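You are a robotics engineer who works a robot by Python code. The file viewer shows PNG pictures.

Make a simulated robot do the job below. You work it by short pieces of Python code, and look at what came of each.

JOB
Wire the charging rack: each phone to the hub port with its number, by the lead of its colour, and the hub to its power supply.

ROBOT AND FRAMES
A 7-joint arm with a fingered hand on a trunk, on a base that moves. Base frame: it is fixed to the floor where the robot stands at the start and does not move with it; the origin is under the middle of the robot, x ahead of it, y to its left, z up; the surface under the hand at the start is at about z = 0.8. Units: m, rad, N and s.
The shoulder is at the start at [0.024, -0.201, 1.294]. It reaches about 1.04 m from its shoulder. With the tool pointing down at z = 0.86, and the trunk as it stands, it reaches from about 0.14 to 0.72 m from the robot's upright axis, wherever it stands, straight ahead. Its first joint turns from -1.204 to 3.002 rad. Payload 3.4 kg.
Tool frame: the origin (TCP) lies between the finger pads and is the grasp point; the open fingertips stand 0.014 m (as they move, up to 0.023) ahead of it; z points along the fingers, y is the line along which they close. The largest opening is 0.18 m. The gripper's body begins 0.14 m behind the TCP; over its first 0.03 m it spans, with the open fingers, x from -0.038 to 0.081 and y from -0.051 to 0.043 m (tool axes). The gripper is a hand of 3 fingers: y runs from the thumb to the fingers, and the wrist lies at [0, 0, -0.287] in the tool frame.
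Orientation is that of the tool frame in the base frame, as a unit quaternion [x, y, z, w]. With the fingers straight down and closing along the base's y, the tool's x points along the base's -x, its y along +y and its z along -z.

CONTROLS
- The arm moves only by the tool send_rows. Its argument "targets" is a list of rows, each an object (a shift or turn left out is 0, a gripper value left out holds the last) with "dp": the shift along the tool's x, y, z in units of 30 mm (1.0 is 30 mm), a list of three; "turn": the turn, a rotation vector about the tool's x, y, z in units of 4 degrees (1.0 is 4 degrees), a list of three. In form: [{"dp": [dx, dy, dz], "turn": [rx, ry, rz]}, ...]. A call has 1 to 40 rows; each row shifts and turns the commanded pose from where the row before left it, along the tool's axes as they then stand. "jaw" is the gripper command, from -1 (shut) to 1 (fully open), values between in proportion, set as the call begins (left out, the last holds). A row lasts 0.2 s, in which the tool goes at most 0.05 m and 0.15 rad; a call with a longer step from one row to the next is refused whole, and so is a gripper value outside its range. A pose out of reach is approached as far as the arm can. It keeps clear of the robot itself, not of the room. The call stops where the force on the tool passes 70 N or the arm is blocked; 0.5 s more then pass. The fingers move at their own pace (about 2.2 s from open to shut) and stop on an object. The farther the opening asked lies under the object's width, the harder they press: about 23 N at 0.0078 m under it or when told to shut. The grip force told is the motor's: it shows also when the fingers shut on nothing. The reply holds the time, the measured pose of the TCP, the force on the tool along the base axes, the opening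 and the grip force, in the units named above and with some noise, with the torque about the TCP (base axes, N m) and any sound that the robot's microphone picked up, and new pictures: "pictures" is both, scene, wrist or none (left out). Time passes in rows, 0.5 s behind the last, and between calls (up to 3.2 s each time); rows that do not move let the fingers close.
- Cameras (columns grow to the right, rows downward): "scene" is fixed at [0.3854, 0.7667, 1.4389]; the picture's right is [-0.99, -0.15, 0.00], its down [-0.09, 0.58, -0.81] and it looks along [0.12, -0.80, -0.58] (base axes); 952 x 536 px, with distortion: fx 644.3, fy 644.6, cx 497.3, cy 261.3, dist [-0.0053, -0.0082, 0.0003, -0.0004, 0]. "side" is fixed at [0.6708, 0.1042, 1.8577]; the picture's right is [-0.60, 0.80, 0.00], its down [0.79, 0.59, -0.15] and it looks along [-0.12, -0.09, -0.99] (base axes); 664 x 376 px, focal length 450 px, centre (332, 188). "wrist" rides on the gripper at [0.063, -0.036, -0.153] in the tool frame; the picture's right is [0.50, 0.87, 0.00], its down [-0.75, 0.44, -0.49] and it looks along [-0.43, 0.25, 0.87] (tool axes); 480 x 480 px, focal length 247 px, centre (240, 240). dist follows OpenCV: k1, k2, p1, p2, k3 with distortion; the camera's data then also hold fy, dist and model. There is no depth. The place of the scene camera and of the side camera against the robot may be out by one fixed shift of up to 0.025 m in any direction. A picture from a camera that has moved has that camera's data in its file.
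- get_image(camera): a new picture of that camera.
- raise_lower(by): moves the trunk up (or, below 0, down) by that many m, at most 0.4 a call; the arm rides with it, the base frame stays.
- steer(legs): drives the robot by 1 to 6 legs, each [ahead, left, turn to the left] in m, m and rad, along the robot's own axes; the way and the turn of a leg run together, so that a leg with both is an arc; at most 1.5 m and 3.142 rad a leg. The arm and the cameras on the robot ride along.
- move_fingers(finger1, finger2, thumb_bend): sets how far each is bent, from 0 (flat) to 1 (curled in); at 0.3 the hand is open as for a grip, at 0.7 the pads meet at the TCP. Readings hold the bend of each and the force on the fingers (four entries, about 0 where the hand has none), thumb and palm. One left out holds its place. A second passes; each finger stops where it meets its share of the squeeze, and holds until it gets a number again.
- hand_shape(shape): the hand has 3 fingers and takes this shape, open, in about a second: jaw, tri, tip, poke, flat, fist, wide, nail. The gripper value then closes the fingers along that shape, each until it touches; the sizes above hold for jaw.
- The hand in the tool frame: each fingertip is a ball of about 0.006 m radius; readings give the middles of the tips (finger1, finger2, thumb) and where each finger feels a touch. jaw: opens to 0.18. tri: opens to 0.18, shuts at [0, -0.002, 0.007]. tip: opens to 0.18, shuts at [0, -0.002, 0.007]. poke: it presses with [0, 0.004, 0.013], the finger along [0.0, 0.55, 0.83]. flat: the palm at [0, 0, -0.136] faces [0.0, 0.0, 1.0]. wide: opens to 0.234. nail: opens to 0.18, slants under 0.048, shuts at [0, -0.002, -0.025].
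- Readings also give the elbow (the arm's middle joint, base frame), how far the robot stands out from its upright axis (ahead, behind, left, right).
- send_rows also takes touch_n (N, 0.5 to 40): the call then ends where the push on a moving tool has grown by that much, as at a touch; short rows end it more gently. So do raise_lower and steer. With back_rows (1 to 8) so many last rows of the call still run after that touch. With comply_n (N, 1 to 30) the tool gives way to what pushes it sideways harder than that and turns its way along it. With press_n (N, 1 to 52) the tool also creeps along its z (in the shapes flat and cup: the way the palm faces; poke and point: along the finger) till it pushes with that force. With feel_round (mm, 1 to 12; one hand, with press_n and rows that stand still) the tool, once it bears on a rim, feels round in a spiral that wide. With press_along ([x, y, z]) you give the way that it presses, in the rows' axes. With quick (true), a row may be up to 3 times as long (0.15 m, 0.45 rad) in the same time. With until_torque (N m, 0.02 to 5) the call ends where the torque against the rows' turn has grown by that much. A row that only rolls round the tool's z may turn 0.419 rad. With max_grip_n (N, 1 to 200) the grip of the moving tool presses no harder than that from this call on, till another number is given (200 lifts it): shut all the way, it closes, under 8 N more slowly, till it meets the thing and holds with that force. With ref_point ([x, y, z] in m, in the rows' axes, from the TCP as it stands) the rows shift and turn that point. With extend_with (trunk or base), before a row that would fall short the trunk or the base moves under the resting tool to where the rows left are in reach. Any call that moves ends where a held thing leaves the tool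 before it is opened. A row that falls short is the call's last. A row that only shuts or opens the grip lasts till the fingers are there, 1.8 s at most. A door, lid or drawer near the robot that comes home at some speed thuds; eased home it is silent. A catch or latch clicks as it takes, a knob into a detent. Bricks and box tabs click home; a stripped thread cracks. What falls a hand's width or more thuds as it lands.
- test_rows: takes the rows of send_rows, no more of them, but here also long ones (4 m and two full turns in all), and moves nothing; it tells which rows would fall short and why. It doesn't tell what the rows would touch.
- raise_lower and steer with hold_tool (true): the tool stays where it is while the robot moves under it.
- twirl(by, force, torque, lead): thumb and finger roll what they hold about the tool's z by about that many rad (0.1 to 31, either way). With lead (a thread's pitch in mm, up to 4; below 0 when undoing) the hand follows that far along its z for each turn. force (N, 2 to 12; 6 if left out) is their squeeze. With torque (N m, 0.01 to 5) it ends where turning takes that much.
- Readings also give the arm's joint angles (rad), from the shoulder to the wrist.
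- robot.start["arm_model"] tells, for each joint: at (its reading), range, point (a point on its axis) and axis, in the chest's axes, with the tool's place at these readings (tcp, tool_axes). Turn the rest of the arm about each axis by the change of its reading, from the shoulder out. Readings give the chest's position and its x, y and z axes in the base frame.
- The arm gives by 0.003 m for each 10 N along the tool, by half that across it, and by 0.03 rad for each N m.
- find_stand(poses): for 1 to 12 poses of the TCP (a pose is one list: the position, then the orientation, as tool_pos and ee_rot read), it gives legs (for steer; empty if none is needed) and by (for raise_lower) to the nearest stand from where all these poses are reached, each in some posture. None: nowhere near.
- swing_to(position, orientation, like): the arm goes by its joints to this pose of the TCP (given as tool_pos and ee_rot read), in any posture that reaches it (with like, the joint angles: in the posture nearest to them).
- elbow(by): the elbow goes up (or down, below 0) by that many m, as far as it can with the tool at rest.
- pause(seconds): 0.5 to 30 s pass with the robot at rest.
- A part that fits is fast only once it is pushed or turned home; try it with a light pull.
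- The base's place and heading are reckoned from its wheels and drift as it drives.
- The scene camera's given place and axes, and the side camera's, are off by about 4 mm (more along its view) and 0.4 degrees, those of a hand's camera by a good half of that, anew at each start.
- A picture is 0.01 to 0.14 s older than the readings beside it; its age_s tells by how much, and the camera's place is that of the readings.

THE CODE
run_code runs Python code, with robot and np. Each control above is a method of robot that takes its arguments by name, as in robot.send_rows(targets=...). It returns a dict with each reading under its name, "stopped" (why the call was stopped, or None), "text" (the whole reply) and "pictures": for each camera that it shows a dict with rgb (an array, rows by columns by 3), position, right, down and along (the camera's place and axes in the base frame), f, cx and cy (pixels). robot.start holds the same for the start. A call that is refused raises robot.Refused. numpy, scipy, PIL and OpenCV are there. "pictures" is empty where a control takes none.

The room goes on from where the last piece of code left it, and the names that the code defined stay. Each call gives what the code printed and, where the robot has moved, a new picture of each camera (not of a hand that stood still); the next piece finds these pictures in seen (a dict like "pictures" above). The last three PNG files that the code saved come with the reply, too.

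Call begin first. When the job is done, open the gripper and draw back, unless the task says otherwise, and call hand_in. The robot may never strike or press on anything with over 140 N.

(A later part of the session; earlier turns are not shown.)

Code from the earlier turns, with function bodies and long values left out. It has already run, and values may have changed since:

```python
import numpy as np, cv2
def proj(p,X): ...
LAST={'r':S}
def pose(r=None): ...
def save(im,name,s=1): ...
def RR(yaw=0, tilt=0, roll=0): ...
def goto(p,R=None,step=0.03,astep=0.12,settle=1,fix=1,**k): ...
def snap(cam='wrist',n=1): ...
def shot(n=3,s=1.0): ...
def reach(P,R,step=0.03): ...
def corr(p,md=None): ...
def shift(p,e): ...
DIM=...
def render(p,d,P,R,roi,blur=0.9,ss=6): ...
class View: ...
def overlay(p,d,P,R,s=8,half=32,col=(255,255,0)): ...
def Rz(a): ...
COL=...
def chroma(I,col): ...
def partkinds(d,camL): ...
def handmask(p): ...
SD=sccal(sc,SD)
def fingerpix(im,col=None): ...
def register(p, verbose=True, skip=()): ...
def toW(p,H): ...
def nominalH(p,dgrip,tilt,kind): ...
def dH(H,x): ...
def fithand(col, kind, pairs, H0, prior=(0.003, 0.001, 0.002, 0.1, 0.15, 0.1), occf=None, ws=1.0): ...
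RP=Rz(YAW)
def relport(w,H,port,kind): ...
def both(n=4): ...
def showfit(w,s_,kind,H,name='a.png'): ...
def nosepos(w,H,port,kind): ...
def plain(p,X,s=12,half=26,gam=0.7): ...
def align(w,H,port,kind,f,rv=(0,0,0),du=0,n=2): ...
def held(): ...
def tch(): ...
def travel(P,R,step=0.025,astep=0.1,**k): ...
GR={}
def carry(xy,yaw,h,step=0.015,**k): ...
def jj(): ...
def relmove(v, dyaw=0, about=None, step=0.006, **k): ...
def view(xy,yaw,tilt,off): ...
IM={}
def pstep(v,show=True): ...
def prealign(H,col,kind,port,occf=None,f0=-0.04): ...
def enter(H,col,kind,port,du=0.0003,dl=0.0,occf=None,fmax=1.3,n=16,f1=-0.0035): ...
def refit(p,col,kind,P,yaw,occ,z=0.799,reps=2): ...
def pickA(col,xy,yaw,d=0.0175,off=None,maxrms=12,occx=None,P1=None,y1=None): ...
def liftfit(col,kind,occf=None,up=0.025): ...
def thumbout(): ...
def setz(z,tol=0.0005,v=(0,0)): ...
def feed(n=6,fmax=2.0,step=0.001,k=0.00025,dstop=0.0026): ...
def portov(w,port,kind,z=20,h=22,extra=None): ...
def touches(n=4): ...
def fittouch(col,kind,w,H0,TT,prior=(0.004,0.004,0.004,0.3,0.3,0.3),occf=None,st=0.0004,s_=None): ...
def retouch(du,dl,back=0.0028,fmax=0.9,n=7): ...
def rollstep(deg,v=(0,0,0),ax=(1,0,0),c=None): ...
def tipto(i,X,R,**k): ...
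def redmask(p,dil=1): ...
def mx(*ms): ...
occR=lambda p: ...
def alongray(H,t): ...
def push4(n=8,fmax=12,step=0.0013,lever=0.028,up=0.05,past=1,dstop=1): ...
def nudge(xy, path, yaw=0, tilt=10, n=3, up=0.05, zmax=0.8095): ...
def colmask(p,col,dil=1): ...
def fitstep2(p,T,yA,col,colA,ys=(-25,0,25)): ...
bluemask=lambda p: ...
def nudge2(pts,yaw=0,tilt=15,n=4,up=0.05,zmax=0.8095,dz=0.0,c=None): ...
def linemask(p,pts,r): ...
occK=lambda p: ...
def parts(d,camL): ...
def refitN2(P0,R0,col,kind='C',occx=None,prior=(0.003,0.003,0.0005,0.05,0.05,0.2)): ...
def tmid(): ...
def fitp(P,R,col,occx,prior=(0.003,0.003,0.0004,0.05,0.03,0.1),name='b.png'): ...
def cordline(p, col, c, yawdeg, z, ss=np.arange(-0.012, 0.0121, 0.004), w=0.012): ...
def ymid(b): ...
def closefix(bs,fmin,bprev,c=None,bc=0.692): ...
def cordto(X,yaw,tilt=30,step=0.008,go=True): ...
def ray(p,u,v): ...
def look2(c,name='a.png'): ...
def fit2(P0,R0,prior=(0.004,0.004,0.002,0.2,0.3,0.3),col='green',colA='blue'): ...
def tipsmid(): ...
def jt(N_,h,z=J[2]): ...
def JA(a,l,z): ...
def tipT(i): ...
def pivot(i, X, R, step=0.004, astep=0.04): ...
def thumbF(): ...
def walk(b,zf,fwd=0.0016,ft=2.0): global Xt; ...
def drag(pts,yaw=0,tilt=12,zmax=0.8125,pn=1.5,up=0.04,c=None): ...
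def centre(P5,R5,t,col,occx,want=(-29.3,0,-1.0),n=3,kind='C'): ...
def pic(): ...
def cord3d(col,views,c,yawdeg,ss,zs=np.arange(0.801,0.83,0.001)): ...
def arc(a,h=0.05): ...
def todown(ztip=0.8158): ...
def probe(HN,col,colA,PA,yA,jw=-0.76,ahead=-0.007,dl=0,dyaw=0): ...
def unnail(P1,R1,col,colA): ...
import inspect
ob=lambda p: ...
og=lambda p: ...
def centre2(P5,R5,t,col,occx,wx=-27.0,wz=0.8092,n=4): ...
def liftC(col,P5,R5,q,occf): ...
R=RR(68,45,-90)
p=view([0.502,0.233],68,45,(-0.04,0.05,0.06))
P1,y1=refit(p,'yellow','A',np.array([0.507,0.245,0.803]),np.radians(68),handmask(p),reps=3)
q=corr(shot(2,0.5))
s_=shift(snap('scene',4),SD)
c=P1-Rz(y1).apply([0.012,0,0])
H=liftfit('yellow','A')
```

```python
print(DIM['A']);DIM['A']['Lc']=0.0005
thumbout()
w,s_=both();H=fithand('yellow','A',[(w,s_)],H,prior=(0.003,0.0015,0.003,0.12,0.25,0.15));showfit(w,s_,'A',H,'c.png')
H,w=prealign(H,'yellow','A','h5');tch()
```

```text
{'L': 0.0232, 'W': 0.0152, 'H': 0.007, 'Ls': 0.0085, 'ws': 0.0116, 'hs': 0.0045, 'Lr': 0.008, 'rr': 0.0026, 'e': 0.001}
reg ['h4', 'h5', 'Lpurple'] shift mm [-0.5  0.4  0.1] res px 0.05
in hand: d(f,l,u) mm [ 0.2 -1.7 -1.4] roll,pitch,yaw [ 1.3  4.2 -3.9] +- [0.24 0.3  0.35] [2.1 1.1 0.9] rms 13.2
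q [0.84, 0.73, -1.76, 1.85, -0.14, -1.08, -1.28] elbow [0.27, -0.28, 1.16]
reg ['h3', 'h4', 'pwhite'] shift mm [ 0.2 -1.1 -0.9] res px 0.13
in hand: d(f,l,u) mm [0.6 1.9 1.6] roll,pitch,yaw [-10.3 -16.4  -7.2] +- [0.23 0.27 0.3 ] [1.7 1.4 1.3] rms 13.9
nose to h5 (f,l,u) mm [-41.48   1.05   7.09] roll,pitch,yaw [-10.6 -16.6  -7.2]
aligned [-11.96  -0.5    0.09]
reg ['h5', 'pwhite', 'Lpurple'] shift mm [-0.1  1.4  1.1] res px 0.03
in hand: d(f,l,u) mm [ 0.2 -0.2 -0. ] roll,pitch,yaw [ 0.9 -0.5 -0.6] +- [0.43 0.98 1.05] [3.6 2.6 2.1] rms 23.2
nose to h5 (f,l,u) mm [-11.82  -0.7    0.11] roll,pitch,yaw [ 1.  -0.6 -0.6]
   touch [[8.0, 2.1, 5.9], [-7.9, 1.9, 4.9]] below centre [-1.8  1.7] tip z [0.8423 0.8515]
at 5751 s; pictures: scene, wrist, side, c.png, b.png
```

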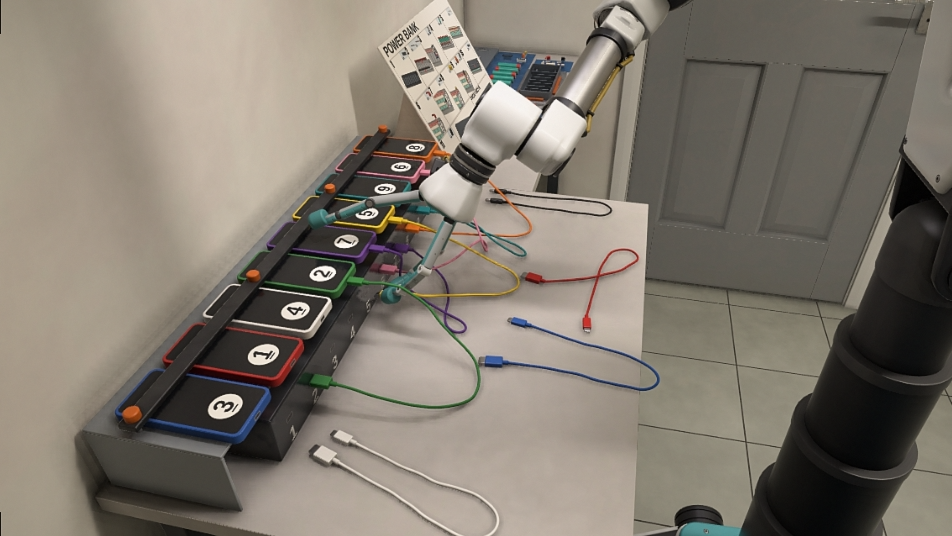

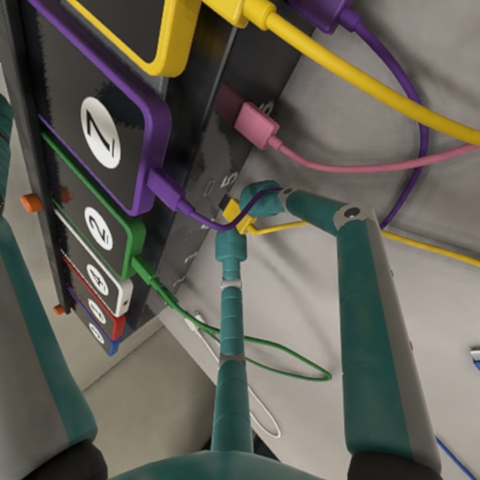

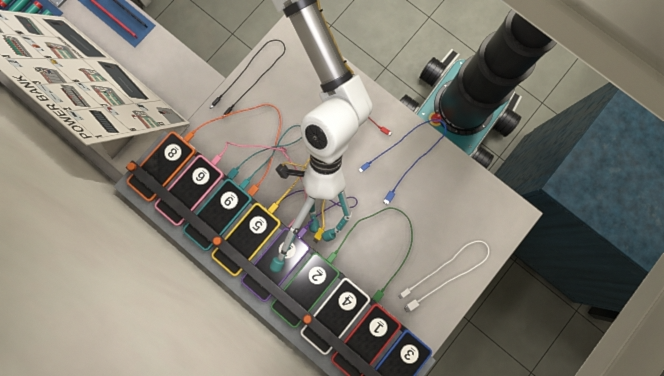

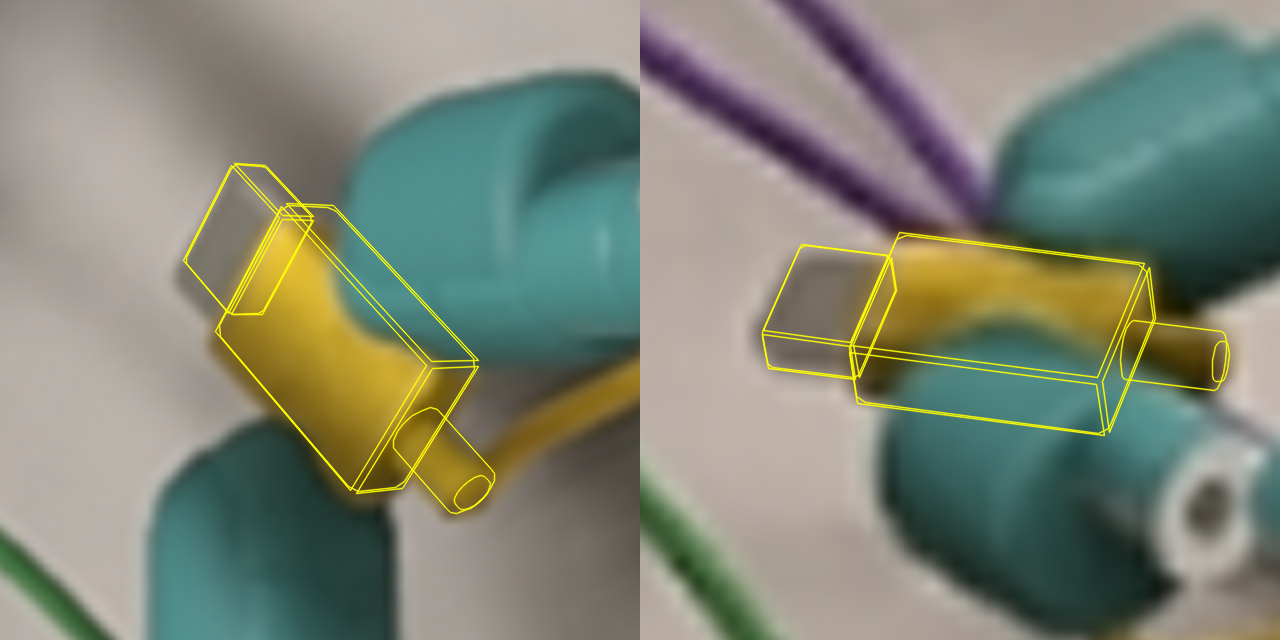

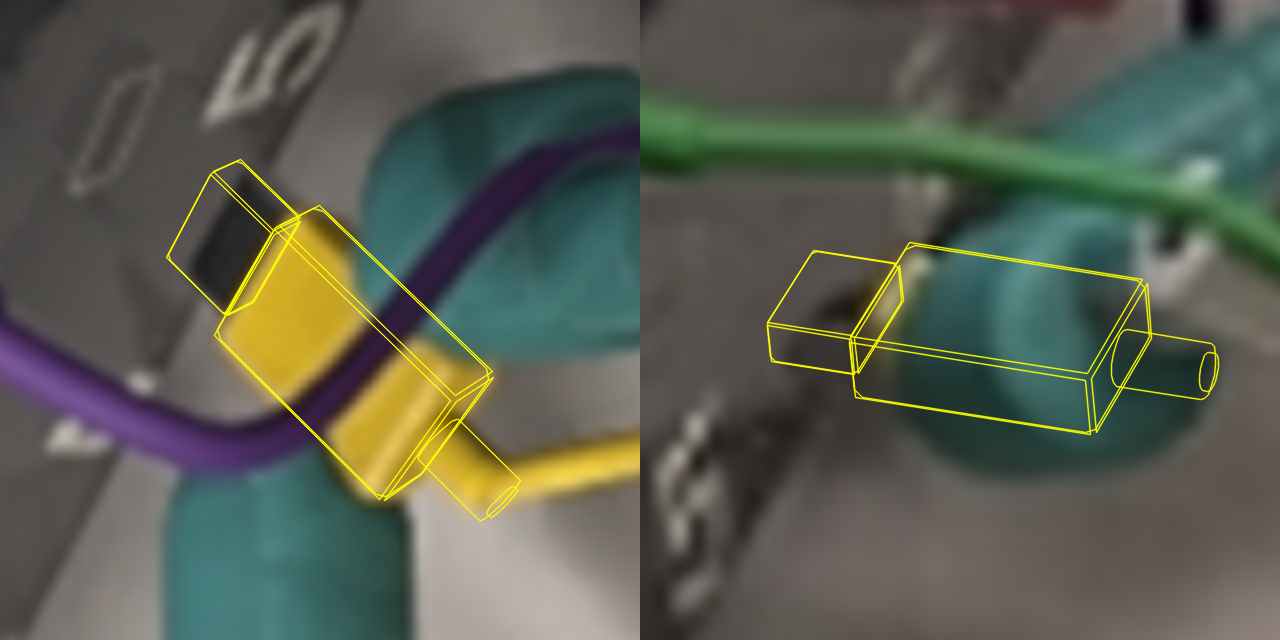

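```python
P,R=pose();goto(P+RP.apply([-0.03,0.004,0.004]),R,fix=0,step=0.008)
carry([0.60,0.062],-3.2,0.04,step=0.008);tch()
w,s_=both();TT=touches(3);T=np.array(LAST['r']['fingertips']);print(T*1000,TT*1000)
H0=dH(nominalH(w,GR['d'],45,'A'),np.array([0.001,0.001,0.0,0,0,0]))
Hs=fittouch('yellow','A',w,H0,TT,prior=(.003,.003,.003,.08,.15,.08),s_=s_,st=0.0005);relport(w,Hs,'h5','A');showfit(w,s_,'A',Hs,'b.png')
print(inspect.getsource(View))
```

```text
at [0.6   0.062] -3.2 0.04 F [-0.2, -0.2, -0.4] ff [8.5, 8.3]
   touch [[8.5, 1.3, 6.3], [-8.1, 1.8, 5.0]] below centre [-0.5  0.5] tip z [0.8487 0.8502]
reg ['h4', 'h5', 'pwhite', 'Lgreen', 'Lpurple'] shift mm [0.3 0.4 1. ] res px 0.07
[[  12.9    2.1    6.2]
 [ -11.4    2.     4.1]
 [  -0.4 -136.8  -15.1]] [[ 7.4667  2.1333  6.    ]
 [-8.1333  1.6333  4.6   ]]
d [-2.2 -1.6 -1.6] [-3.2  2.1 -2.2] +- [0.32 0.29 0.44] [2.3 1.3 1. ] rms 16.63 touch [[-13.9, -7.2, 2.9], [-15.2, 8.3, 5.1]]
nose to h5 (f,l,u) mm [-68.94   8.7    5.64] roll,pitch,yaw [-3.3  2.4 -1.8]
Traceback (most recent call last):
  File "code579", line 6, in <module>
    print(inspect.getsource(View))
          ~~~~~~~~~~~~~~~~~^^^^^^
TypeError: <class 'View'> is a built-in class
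at 5758 s; pictures: scene, wrist, side, b.png
```

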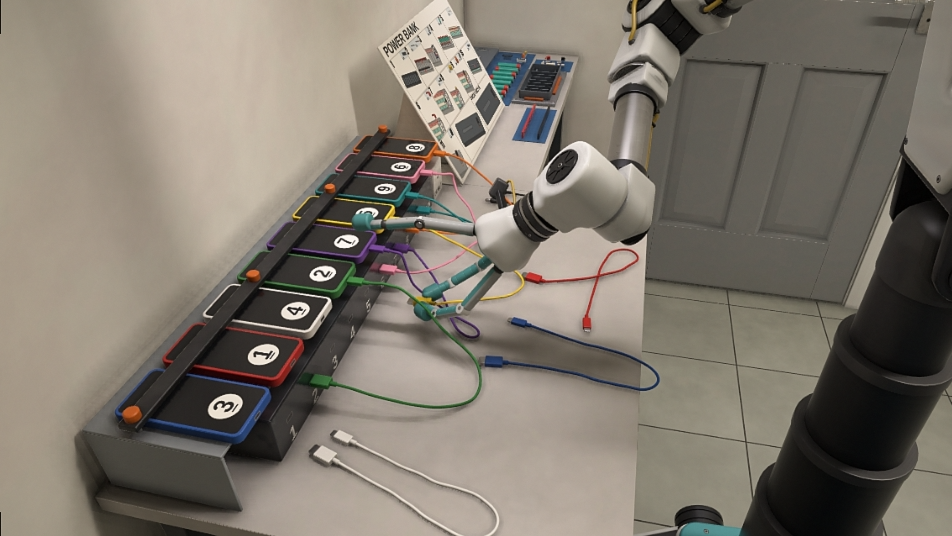

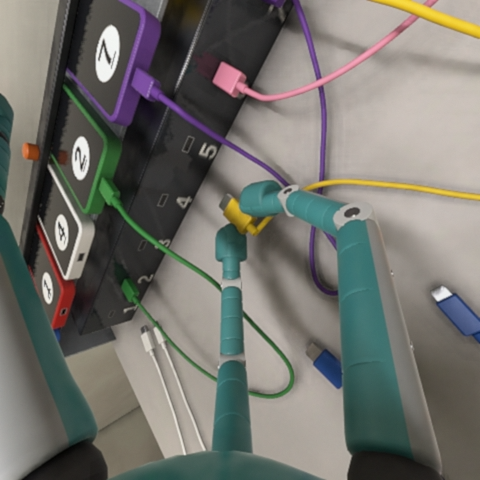

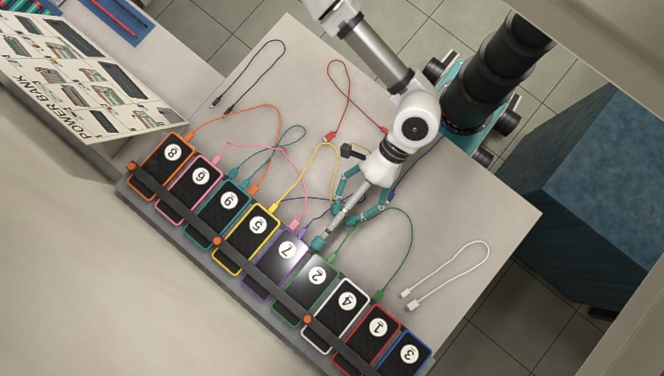

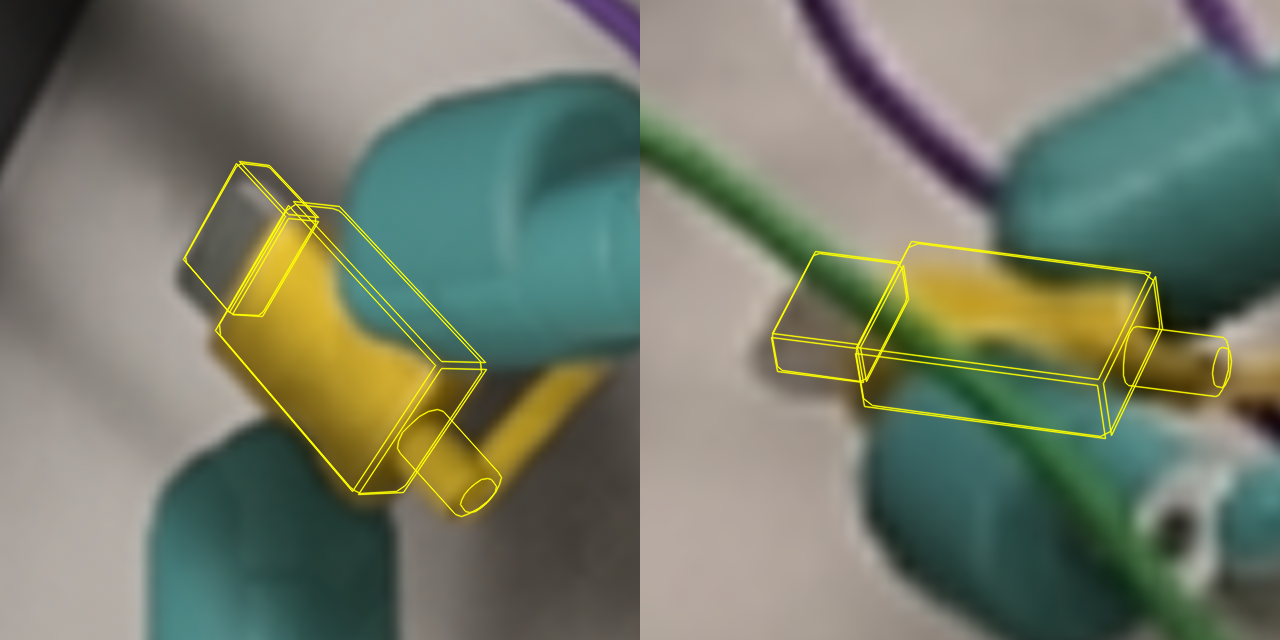

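```python
HL=dH(dH(nominalH(w,GR['d'],45,'A'),np.array([0,0.001,0.001,0,0,0])),np.r_[0.0028,-0.0002,-0.001,np.radians([-5,-1.5,1.9])])
relport(w,HL,'h5','A');Pt,Rt=w['tool'];P,R=toW(w,HL);print((R.inv().apply(Pt+Rt.apply(TT)-P)*1000).round(1))
showfit(w,s_,'A',HL,'b.png')
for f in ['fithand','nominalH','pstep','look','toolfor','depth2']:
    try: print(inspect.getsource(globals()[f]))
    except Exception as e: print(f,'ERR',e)
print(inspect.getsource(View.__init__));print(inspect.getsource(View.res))
```

```text
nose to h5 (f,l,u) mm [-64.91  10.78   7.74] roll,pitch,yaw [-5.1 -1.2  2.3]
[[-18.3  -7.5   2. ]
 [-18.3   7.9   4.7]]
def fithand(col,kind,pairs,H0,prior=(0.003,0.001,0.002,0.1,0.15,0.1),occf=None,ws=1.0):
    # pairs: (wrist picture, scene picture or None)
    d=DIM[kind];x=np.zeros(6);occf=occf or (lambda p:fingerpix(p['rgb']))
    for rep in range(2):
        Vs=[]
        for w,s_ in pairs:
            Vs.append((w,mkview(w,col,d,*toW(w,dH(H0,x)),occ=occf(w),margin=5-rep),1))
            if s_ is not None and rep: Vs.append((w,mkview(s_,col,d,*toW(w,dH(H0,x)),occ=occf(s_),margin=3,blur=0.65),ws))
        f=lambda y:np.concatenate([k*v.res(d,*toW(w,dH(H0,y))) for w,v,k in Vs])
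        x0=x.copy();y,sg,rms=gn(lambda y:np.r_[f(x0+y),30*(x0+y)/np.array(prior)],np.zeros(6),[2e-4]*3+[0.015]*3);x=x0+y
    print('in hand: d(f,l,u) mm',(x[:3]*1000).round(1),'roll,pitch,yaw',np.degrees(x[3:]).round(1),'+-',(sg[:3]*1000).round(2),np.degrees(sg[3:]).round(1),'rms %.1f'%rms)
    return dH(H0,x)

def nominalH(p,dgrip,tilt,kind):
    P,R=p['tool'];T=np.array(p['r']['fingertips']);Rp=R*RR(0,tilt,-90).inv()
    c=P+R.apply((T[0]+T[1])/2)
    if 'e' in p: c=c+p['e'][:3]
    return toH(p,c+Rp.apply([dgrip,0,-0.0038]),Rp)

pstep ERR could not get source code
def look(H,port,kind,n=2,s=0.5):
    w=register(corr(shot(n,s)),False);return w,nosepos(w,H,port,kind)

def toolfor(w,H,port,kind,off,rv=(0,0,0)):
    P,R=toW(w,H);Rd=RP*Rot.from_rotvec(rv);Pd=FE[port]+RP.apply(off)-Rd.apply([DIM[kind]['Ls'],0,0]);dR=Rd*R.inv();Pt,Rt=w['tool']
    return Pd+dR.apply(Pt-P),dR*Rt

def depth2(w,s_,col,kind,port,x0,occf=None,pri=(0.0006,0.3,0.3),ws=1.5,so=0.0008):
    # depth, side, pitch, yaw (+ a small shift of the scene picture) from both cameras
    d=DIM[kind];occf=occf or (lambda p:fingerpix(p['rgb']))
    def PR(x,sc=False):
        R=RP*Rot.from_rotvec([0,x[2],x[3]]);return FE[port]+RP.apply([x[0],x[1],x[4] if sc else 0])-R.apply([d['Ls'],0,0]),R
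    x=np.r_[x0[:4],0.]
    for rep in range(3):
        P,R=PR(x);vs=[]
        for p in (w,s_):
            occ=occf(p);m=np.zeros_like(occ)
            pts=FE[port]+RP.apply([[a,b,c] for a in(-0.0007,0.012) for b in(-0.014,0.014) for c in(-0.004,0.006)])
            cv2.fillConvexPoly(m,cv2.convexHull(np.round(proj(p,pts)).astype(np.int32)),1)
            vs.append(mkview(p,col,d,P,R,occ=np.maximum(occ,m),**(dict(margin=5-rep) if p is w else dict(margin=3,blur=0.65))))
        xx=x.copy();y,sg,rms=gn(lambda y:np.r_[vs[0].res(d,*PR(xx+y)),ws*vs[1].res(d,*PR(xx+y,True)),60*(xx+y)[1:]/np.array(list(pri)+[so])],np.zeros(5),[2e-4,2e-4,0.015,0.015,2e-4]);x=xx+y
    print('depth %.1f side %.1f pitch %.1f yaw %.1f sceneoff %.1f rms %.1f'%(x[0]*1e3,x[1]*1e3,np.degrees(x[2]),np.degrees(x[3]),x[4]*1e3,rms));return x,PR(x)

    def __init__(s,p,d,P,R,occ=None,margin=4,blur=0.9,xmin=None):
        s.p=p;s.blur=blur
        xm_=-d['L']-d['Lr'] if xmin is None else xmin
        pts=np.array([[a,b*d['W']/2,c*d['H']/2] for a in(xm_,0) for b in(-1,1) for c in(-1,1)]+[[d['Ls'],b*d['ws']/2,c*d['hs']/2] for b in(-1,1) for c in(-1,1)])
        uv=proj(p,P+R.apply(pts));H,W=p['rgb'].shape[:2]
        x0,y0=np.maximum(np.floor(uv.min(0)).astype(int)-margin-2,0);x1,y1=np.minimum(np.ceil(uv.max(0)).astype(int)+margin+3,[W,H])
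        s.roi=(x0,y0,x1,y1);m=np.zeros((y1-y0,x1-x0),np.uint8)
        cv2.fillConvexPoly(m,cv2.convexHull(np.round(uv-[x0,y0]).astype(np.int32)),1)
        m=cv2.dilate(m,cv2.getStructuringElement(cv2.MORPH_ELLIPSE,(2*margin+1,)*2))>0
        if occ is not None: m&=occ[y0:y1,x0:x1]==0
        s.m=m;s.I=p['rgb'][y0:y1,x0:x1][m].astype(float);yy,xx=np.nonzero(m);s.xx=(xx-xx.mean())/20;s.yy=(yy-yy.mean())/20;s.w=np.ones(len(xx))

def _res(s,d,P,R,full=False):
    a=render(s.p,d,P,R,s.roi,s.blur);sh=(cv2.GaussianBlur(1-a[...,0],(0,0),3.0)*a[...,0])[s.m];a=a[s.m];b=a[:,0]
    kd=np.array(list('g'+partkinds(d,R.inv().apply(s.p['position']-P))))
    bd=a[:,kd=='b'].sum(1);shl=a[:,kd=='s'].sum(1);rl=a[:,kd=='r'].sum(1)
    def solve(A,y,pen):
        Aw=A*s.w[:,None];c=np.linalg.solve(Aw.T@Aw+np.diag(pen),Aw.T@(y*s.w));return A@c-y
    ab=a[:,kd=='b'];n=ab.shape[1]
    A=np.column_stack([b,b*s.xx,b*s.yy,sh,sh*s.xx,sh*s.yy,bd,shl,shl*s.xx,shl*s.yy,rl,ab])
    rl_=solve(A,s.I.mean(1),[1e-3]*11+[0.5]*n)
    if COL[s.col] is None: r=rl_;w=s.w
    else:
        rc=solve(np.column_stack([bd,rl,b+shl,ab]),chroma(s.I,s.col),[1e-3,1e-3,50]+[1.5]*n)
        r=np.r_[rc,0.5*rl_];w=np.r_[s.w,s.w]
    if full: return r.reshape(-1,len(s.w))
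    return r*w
at 5758 s; pictures: b.png
```

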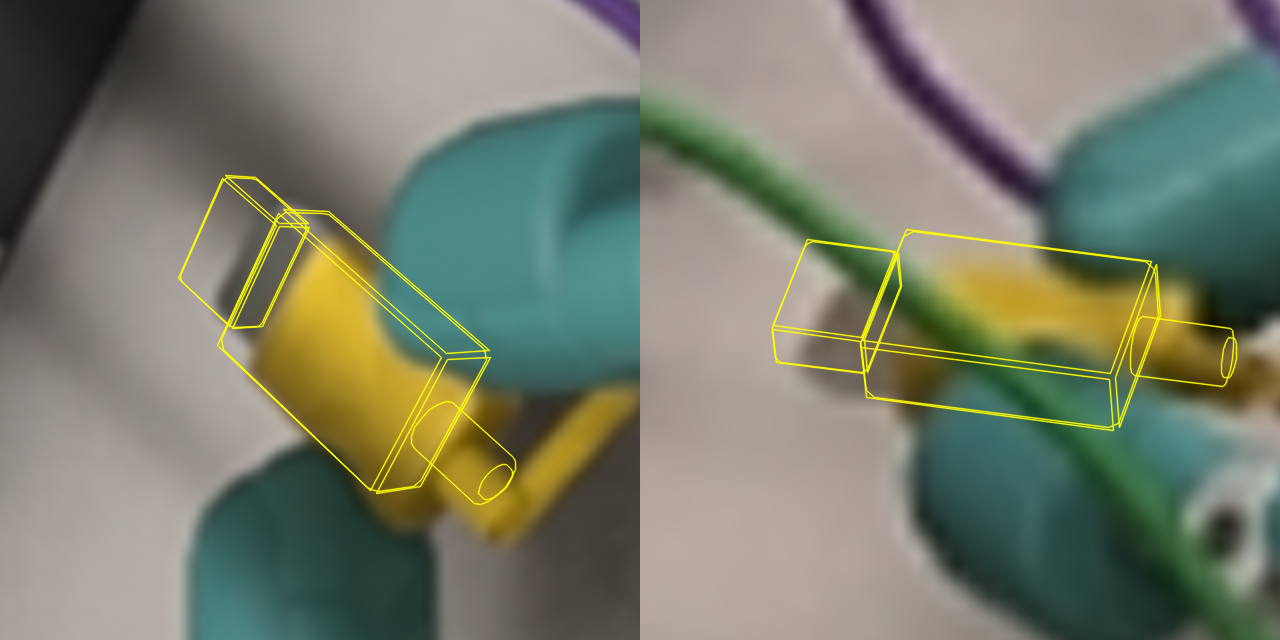

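```python
def colmask(p,col,dil=1):
    a=p['rgb'].astype(float);r,g,b=a[...,0],a[...,1],a[...,2]
    m={'red':lambda:(g<0.52*r)&(b<0.55*r),'blue':lambda:(b>1.25*r)&(b>1.15*g),'yellow':lambda:(b<0.6*g)&(r>g)&(g>0.6*r),'green':lambda:(g>1.25*r)&(g>1.2*b),
       'purple':lambda:(b>1.2*g)&(r>1.08*g)&(b>r),'pink':lambda:(r>1.3*g)&(b>1.03*g)&(r>b),'orange':lambda:(r>1.5*g)&(g>1.3*b),'white':lambda:(a.min(2)>205)}[col]().astype(np.uint8)
    return cv2.dilate(m,np.ones((2*dil+1,2*dil+1),np.uint8)) if dil else m
def others(*cols):
    def f(p):
        m=fingerpix(p['rgb'])
        for c in cols: m=np.maximum(m,colmask(p,c))
        return m
    return f
oy=others('purple','green')
o=nosepos(w,Hs,'h5','A');print(o)
relmove(RP.apply([-0.03-o[0],0.004-o[1],0.002-o[2]]),step=0.006);held()
w,s_=both();TT=touches(2)
Hs=fittouch('yellow','A',w,Hs,TT,prior=(.002,.002,.002,.05,.08,.05),occf=oy,s_=s_,st=0.0005);relport(w,Hs,'h5','A');showfit(w,s_,'A',Hs,'b.png')
P,R=toW(w,Hs);save(np.hstack([plain(w,P-R.apply([0.008,0,0]),16,20),plain(s_,P-R.apply([0.008,0,0]),16,20)]),'a.png')
```

```text
[-0.0689  0.0087  0.0056]
reg ['h4', 'h5', 'pwhite', 'Lgreen', 'Lpurple'] shift mm [ 0.5  1.4 -0.1] res px 0.08
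d [-0.6 -0.8  1.7] [-1.4 -7.2 -3.2] +- [0.43 0.43 0.67] [3.  1.7 1.2] rms 15.15 touch [[-12.2, -7.9, 2.5], [-14.5, 8.6, 4.3]]
nose to h5 (f,l,u) mm [-31.18   3.84   2.84] roll,pitch,yaw [-4.9 -4.9 -4.8]
at 5762 s; pictures: scene, wrist, side, b.png, a.png
```

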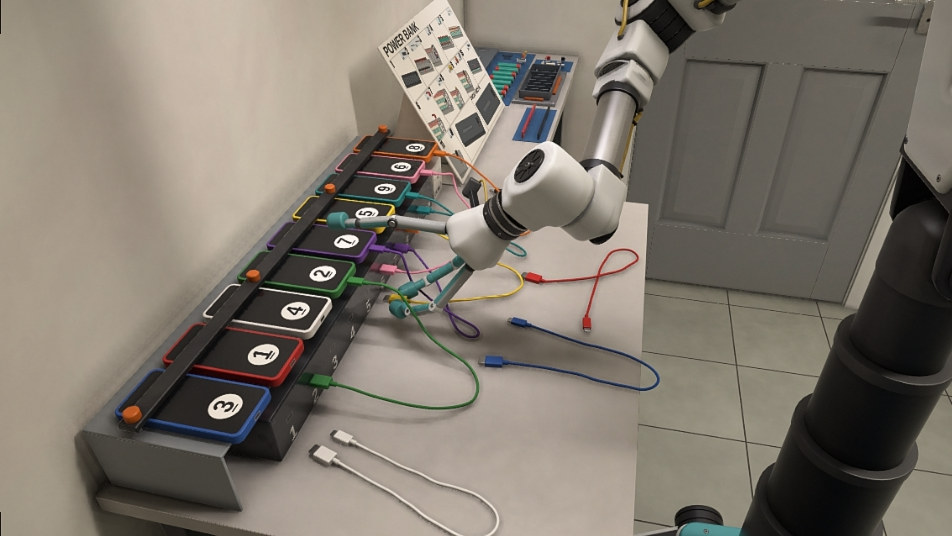

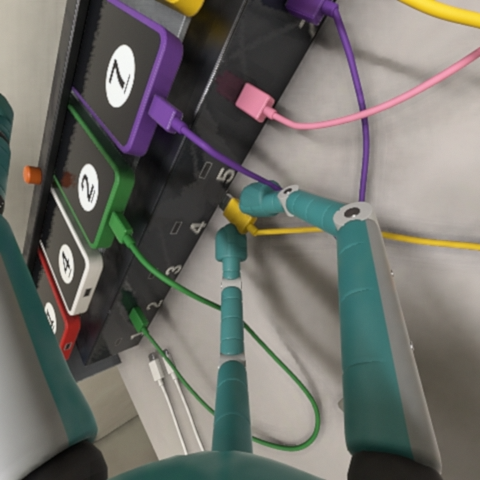

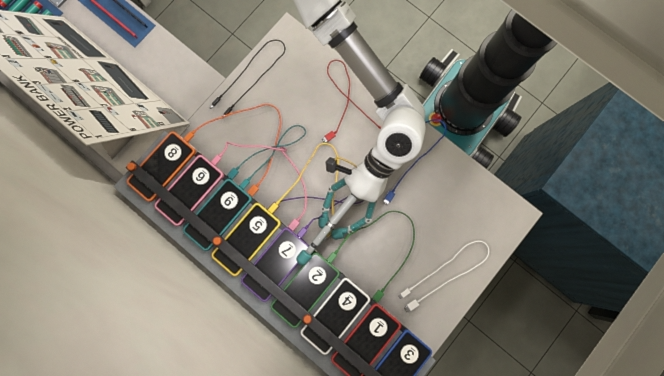

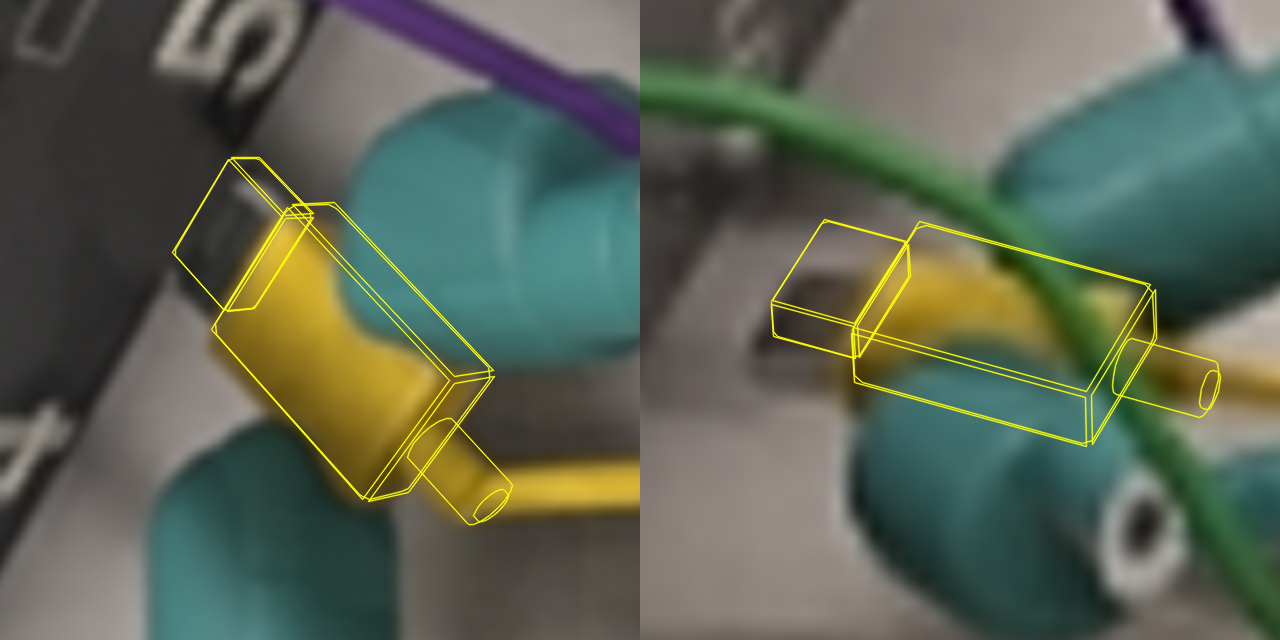

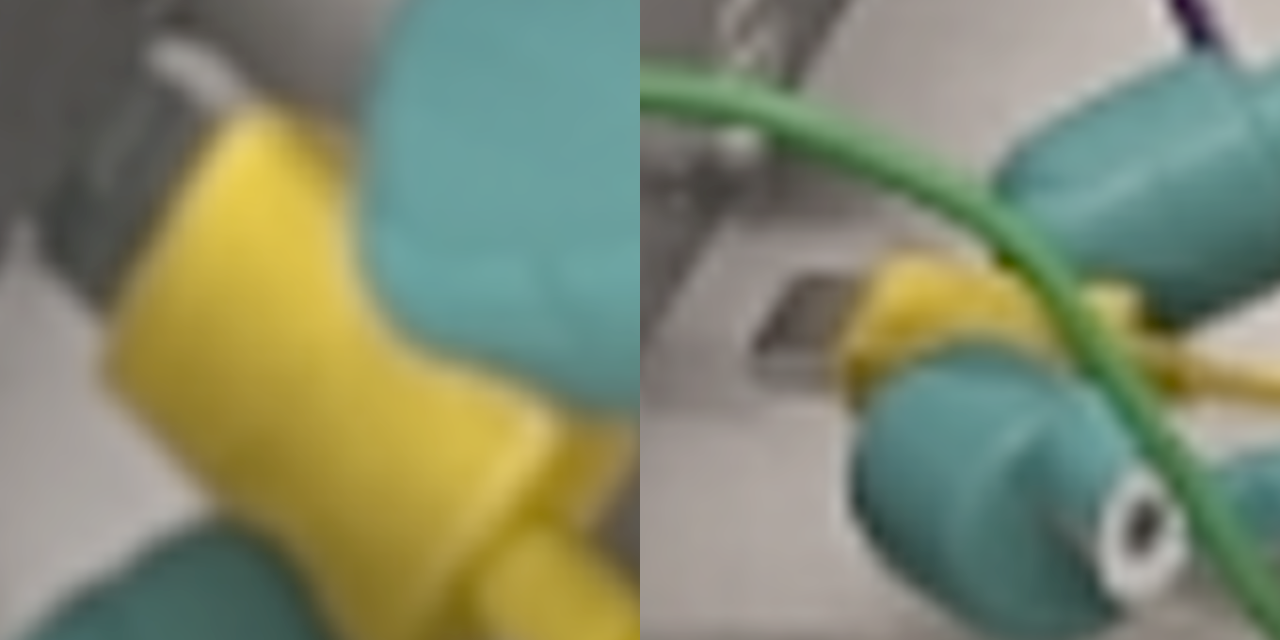

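```python
def _res(s,d,P,R,full=False):
    a=render(s.p,d,P,R,s.roi,s.blur);sh=(cv2.GaussianBlur(1-a[...,0],(0,0),3.0)*a[...,0])[s.m];a=a[s.m];b=a[:,0]
    kd=np.array(list('g'+partkinds(d,R.inv().apply(s.p['position']-P))))
    bd=a[:,kd=='b'].sum(1);shl=a[:,kd=='s'].sum(1);rl=a[:,kd=='r'].sum(1)
    def solve(A,y,pen):
        Aw=A*s.w[:,None];c=np.linalg.solve(Aw.T@Aw+np.diag(pen),Aw.T@(y*s.w));return A@c-y
    ab=a[:,kd=='b'];n=ab.shape[1];G=[bd*s.xx,bd*s.yy,bd*s.xx*s.yy,bd*s.xx**2,bd*s.yy**2];pg=[0.02,0.02,0.02,0.02,0.02]
    A=np.column_stack([b,b*s.xx,b*s.yy,sh,sh*s.xx,sh*s.yy,bd,shl,shl*s.xx,shl*s.yy,rl,ab]+G)
    rl_=solve(A,s.I.mean(1),[1e-3]*11+[0.5]*n+pg)
    if COL[s.col] is None: r=rl_;w=s.w
    else:
        rc=solve(np.column_stack([bd,rl,b+shl,ab]+G),chroma(s.I,s.col),[1e-3,1e-3,50]+[1.5]*n+pg)
        r=np.r_[rc,0.5*rl_];w=np.r_[s.w,s.w]
    if full: return r.reshape(-1,len(s.w))
    return r*w
oldres=View.res;View.res=_res
P,R=toW(w,Hs);cW=P-R.apply([0.008,0,0])
H2=fittouch('yellow','A',w,dH(Hs,np.r_[0,0.001,-0.0015,0,0.1,0.06]),TT,prior=(.002,.002,.002,.05,.1,.06),occf=oy,s_=s_,st=0.0005);relport(w,H2,'h5','A');showfit(w,s_,'A',H2,'b.png')
```

```text
d [-1.1  0.5  2.7] [ 2.8 -7.1  0.6] +- [0.33 0.37 0.52] [2.9 1.5 1. ] rms 13.26 touch [[-11.9, -8.4, 1.9], [-13.0, 8.2, 2.9]]
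nose to h5 (f,l,u) mm [-32.01   6.06   4.08] roll,pitch,yaw [-2.1 -6.2 -0.8]
at 5762 s; pictures: b.png
```

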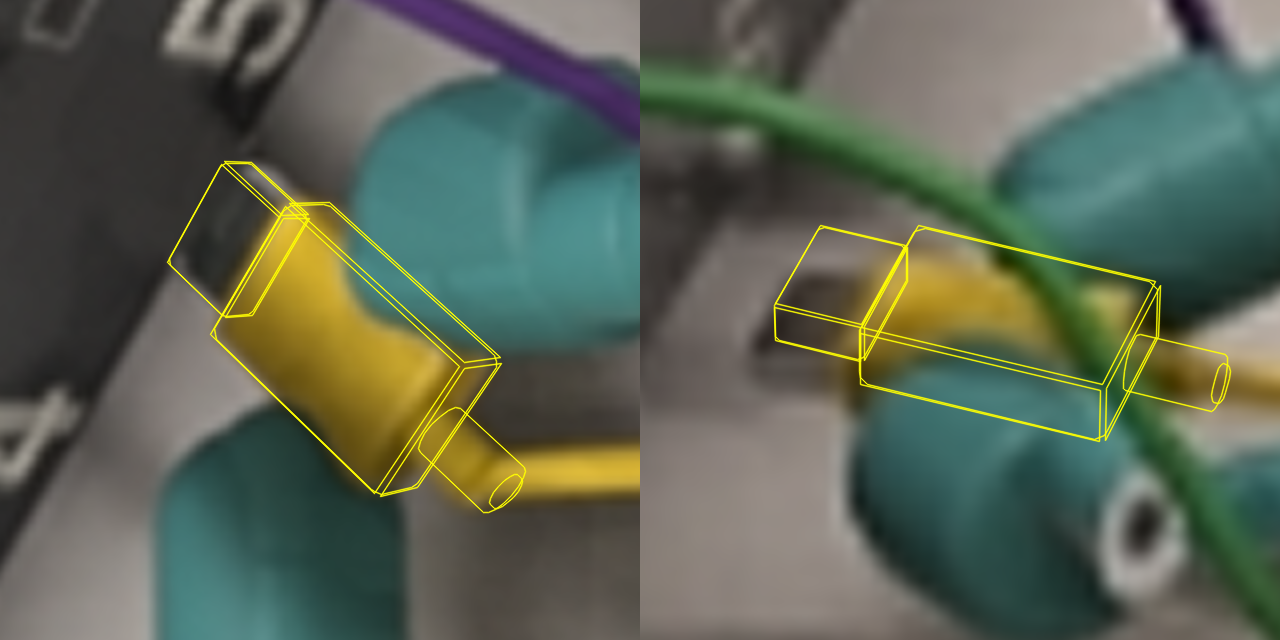

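```python
View.res=oldres
def ptfit(w,H0,obs,prior=(.003,.003,.003,.06,.15,.08),sg=0.5):
    # obs: (picture, crop centre X, zoom, half, zoomed xy, plug point)
    O=[(p,np.round(proj(p,X))-half+np.array(z)/s-0.5,np.array(pt)) for p,X,s,half,z,pt in obs]
    def f(y):
        P,R=toW(w,dH(H0,y));return np.r_[np.concatenate([(proj(p,P+R.apply(pt))-uv)/sg for p,uv,pt in O]),y/np.array(prior)]
    from scipy.optimize import least_squares
    r=least_squares(f,np.zeros(6),x_scale=[1e-3]*3+[0.05]*3);print('d',(r.x[:3]*1000).round(1),np.degrees(r.x[3:]).round(1),'res px',(r.fun[:-6]*sg).round(1).reshape(-1,2).tolist());return dH(H0,r.x)
d=DIM['A'];L,W,Hh,Ls,ws,hs=d['L'],d['W']/2-0.0003,d['H']/2-0.0003,d['Ls'],d['ws']/2,d['hs']/2
obs=[(w,cW,16,20,z,pt) for z,pt in [((103,365),(0,W,Hh)),((250,112),(0,-W,Hh)),((548,420),(-L,-W,Hh)),((35,235),(Ls,ws,hs)),((150,50),(Ls,-ws,hs))]]
obs+=[(w,cW,10,32,(490,497),(-L-0.008,0,0)),(w,cW,10,32,(352,497),(-L,W,Hh))]
obs+=[(s_,cW,16,20,z,pt) for z,pt in [((112,350),(Ls,ws,hs)),((157,275),(Ls,-ws,hs)),((117,388),(Ls,ws,-hs)),((255,255),(0,-W,Hh)),((500,292),(-L,-W,Hh))]]
H3=ptfit(w,Hs,obs);relport(w,H3,'h5','A');showfit(w,s_,'A',H3,'b.png')
Pt,Rt=w['tool'];P,R=toW(w,H3);print((R.inv().apply(Pt+Rt.apply(TT)-P)*1000).round(1))
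```

```text
d [ 0.7  2.7 -2.7] [ 8.2 12.3  7.9] res px [[-0.5, -0.5], [0.1, -1.1], [-0.1, -2.5], [-0.1, 0.1], [0.1, -1.1], [1.2, 2.2], [-0.1, 3.1], [-0.1, 0.4], [-0.4, 0.5], [0.2, 0.6], [-0.7, 0.6], [-0.7, -1.7]]
nose to h5 (f,l,u) mm [-30.02   7.35  -1.84] roll,pitch,yaw [3.4 7.4 2.9]
[[-15.2  -8.    3.5]
 [-15.3   8.7   2.7]]
at 5762 s; pictures: b.png
```

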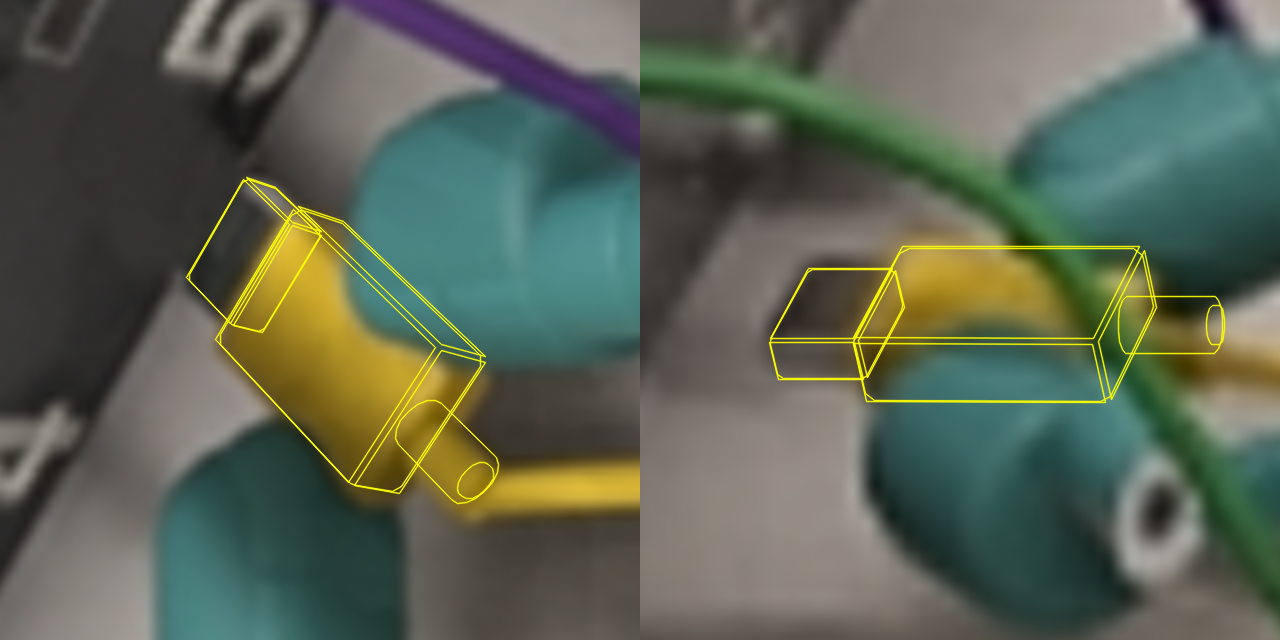

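```python
H3=ptfit(w,Hs,obs[:5]+obs[7:]);relport(w,H3,'h5','A');showfit(w,s_,'A',H3,'b.png')
P,R=toW(w,H3);print((R.inv().apply(Pt+Rt.apply(TT)-P)*1000).round(1));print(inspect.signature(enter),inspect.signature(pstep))
```

```text
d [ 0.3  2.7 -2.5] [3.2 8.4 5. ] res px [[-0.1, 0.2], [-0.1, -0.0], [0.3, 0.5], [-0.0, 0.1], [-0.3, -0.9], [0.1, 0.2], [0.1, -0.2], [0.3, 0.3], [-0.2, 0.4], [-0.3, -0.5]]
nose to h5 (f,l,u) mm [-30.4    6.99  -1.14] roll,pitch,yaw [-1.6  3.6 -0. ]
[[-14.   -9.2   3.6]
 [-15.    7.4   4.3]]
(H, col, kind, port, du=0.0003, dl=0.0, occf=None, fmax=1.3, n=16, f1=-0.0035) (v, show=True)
at 5762 s; pictures: b.png
```

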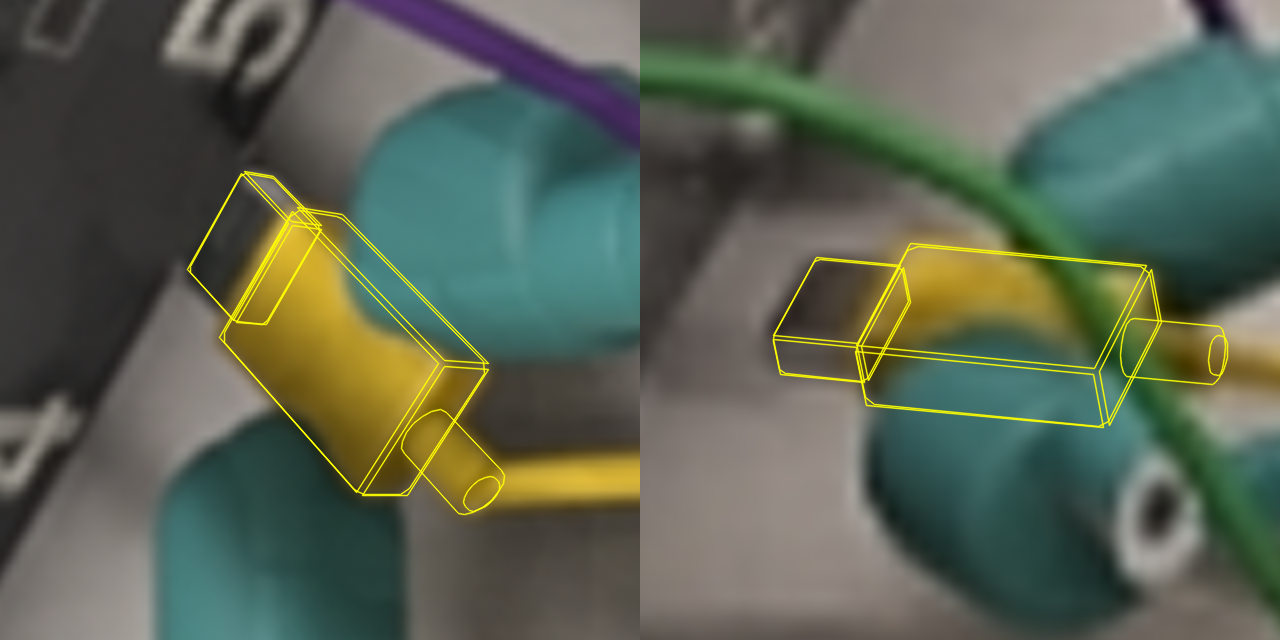

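```python
H=H3
w=align(w,H,'h5','A',-0.012);held()
r=enter(H,'yellow','A','h5',du=0.0005,dl=0,occf=oy)
s_=shift(snap('scene',4),SD);w=register(corr(shot(2,0.5)),False);showfit(w,s_,'A',H,'b.png')
```

```text
aligned [-12.39  -0.15   0.38]
aligned [-2.83  0.08  0.43]
   [-2.4  0.2  0.3] [ 0.1 -0.1  0.4]
   [-1.5  0.4  0.9] [-0.1  0.3 -0.1]
   [-0.6 -0.4  1.6] [ 0.2 -0.  -0.2]
   [-0.  -1.3  1.4] [-0.6  0.4  0.3]
   [0.3 0.4 0.3] [-1.  -0.8  0.4]
   [1.3 0.8 0.2] [-2.  -0.5  0.2]
hand [1.3 0.8 0.2] depth 0.6 side 0.0 pitch -1 yaw -3 rms 9 F [-2.4 -0.7  0.2] ff [9.0, 8.3]
at 5778 s; pictures: scene, wrist, side, a.png, b.png
```

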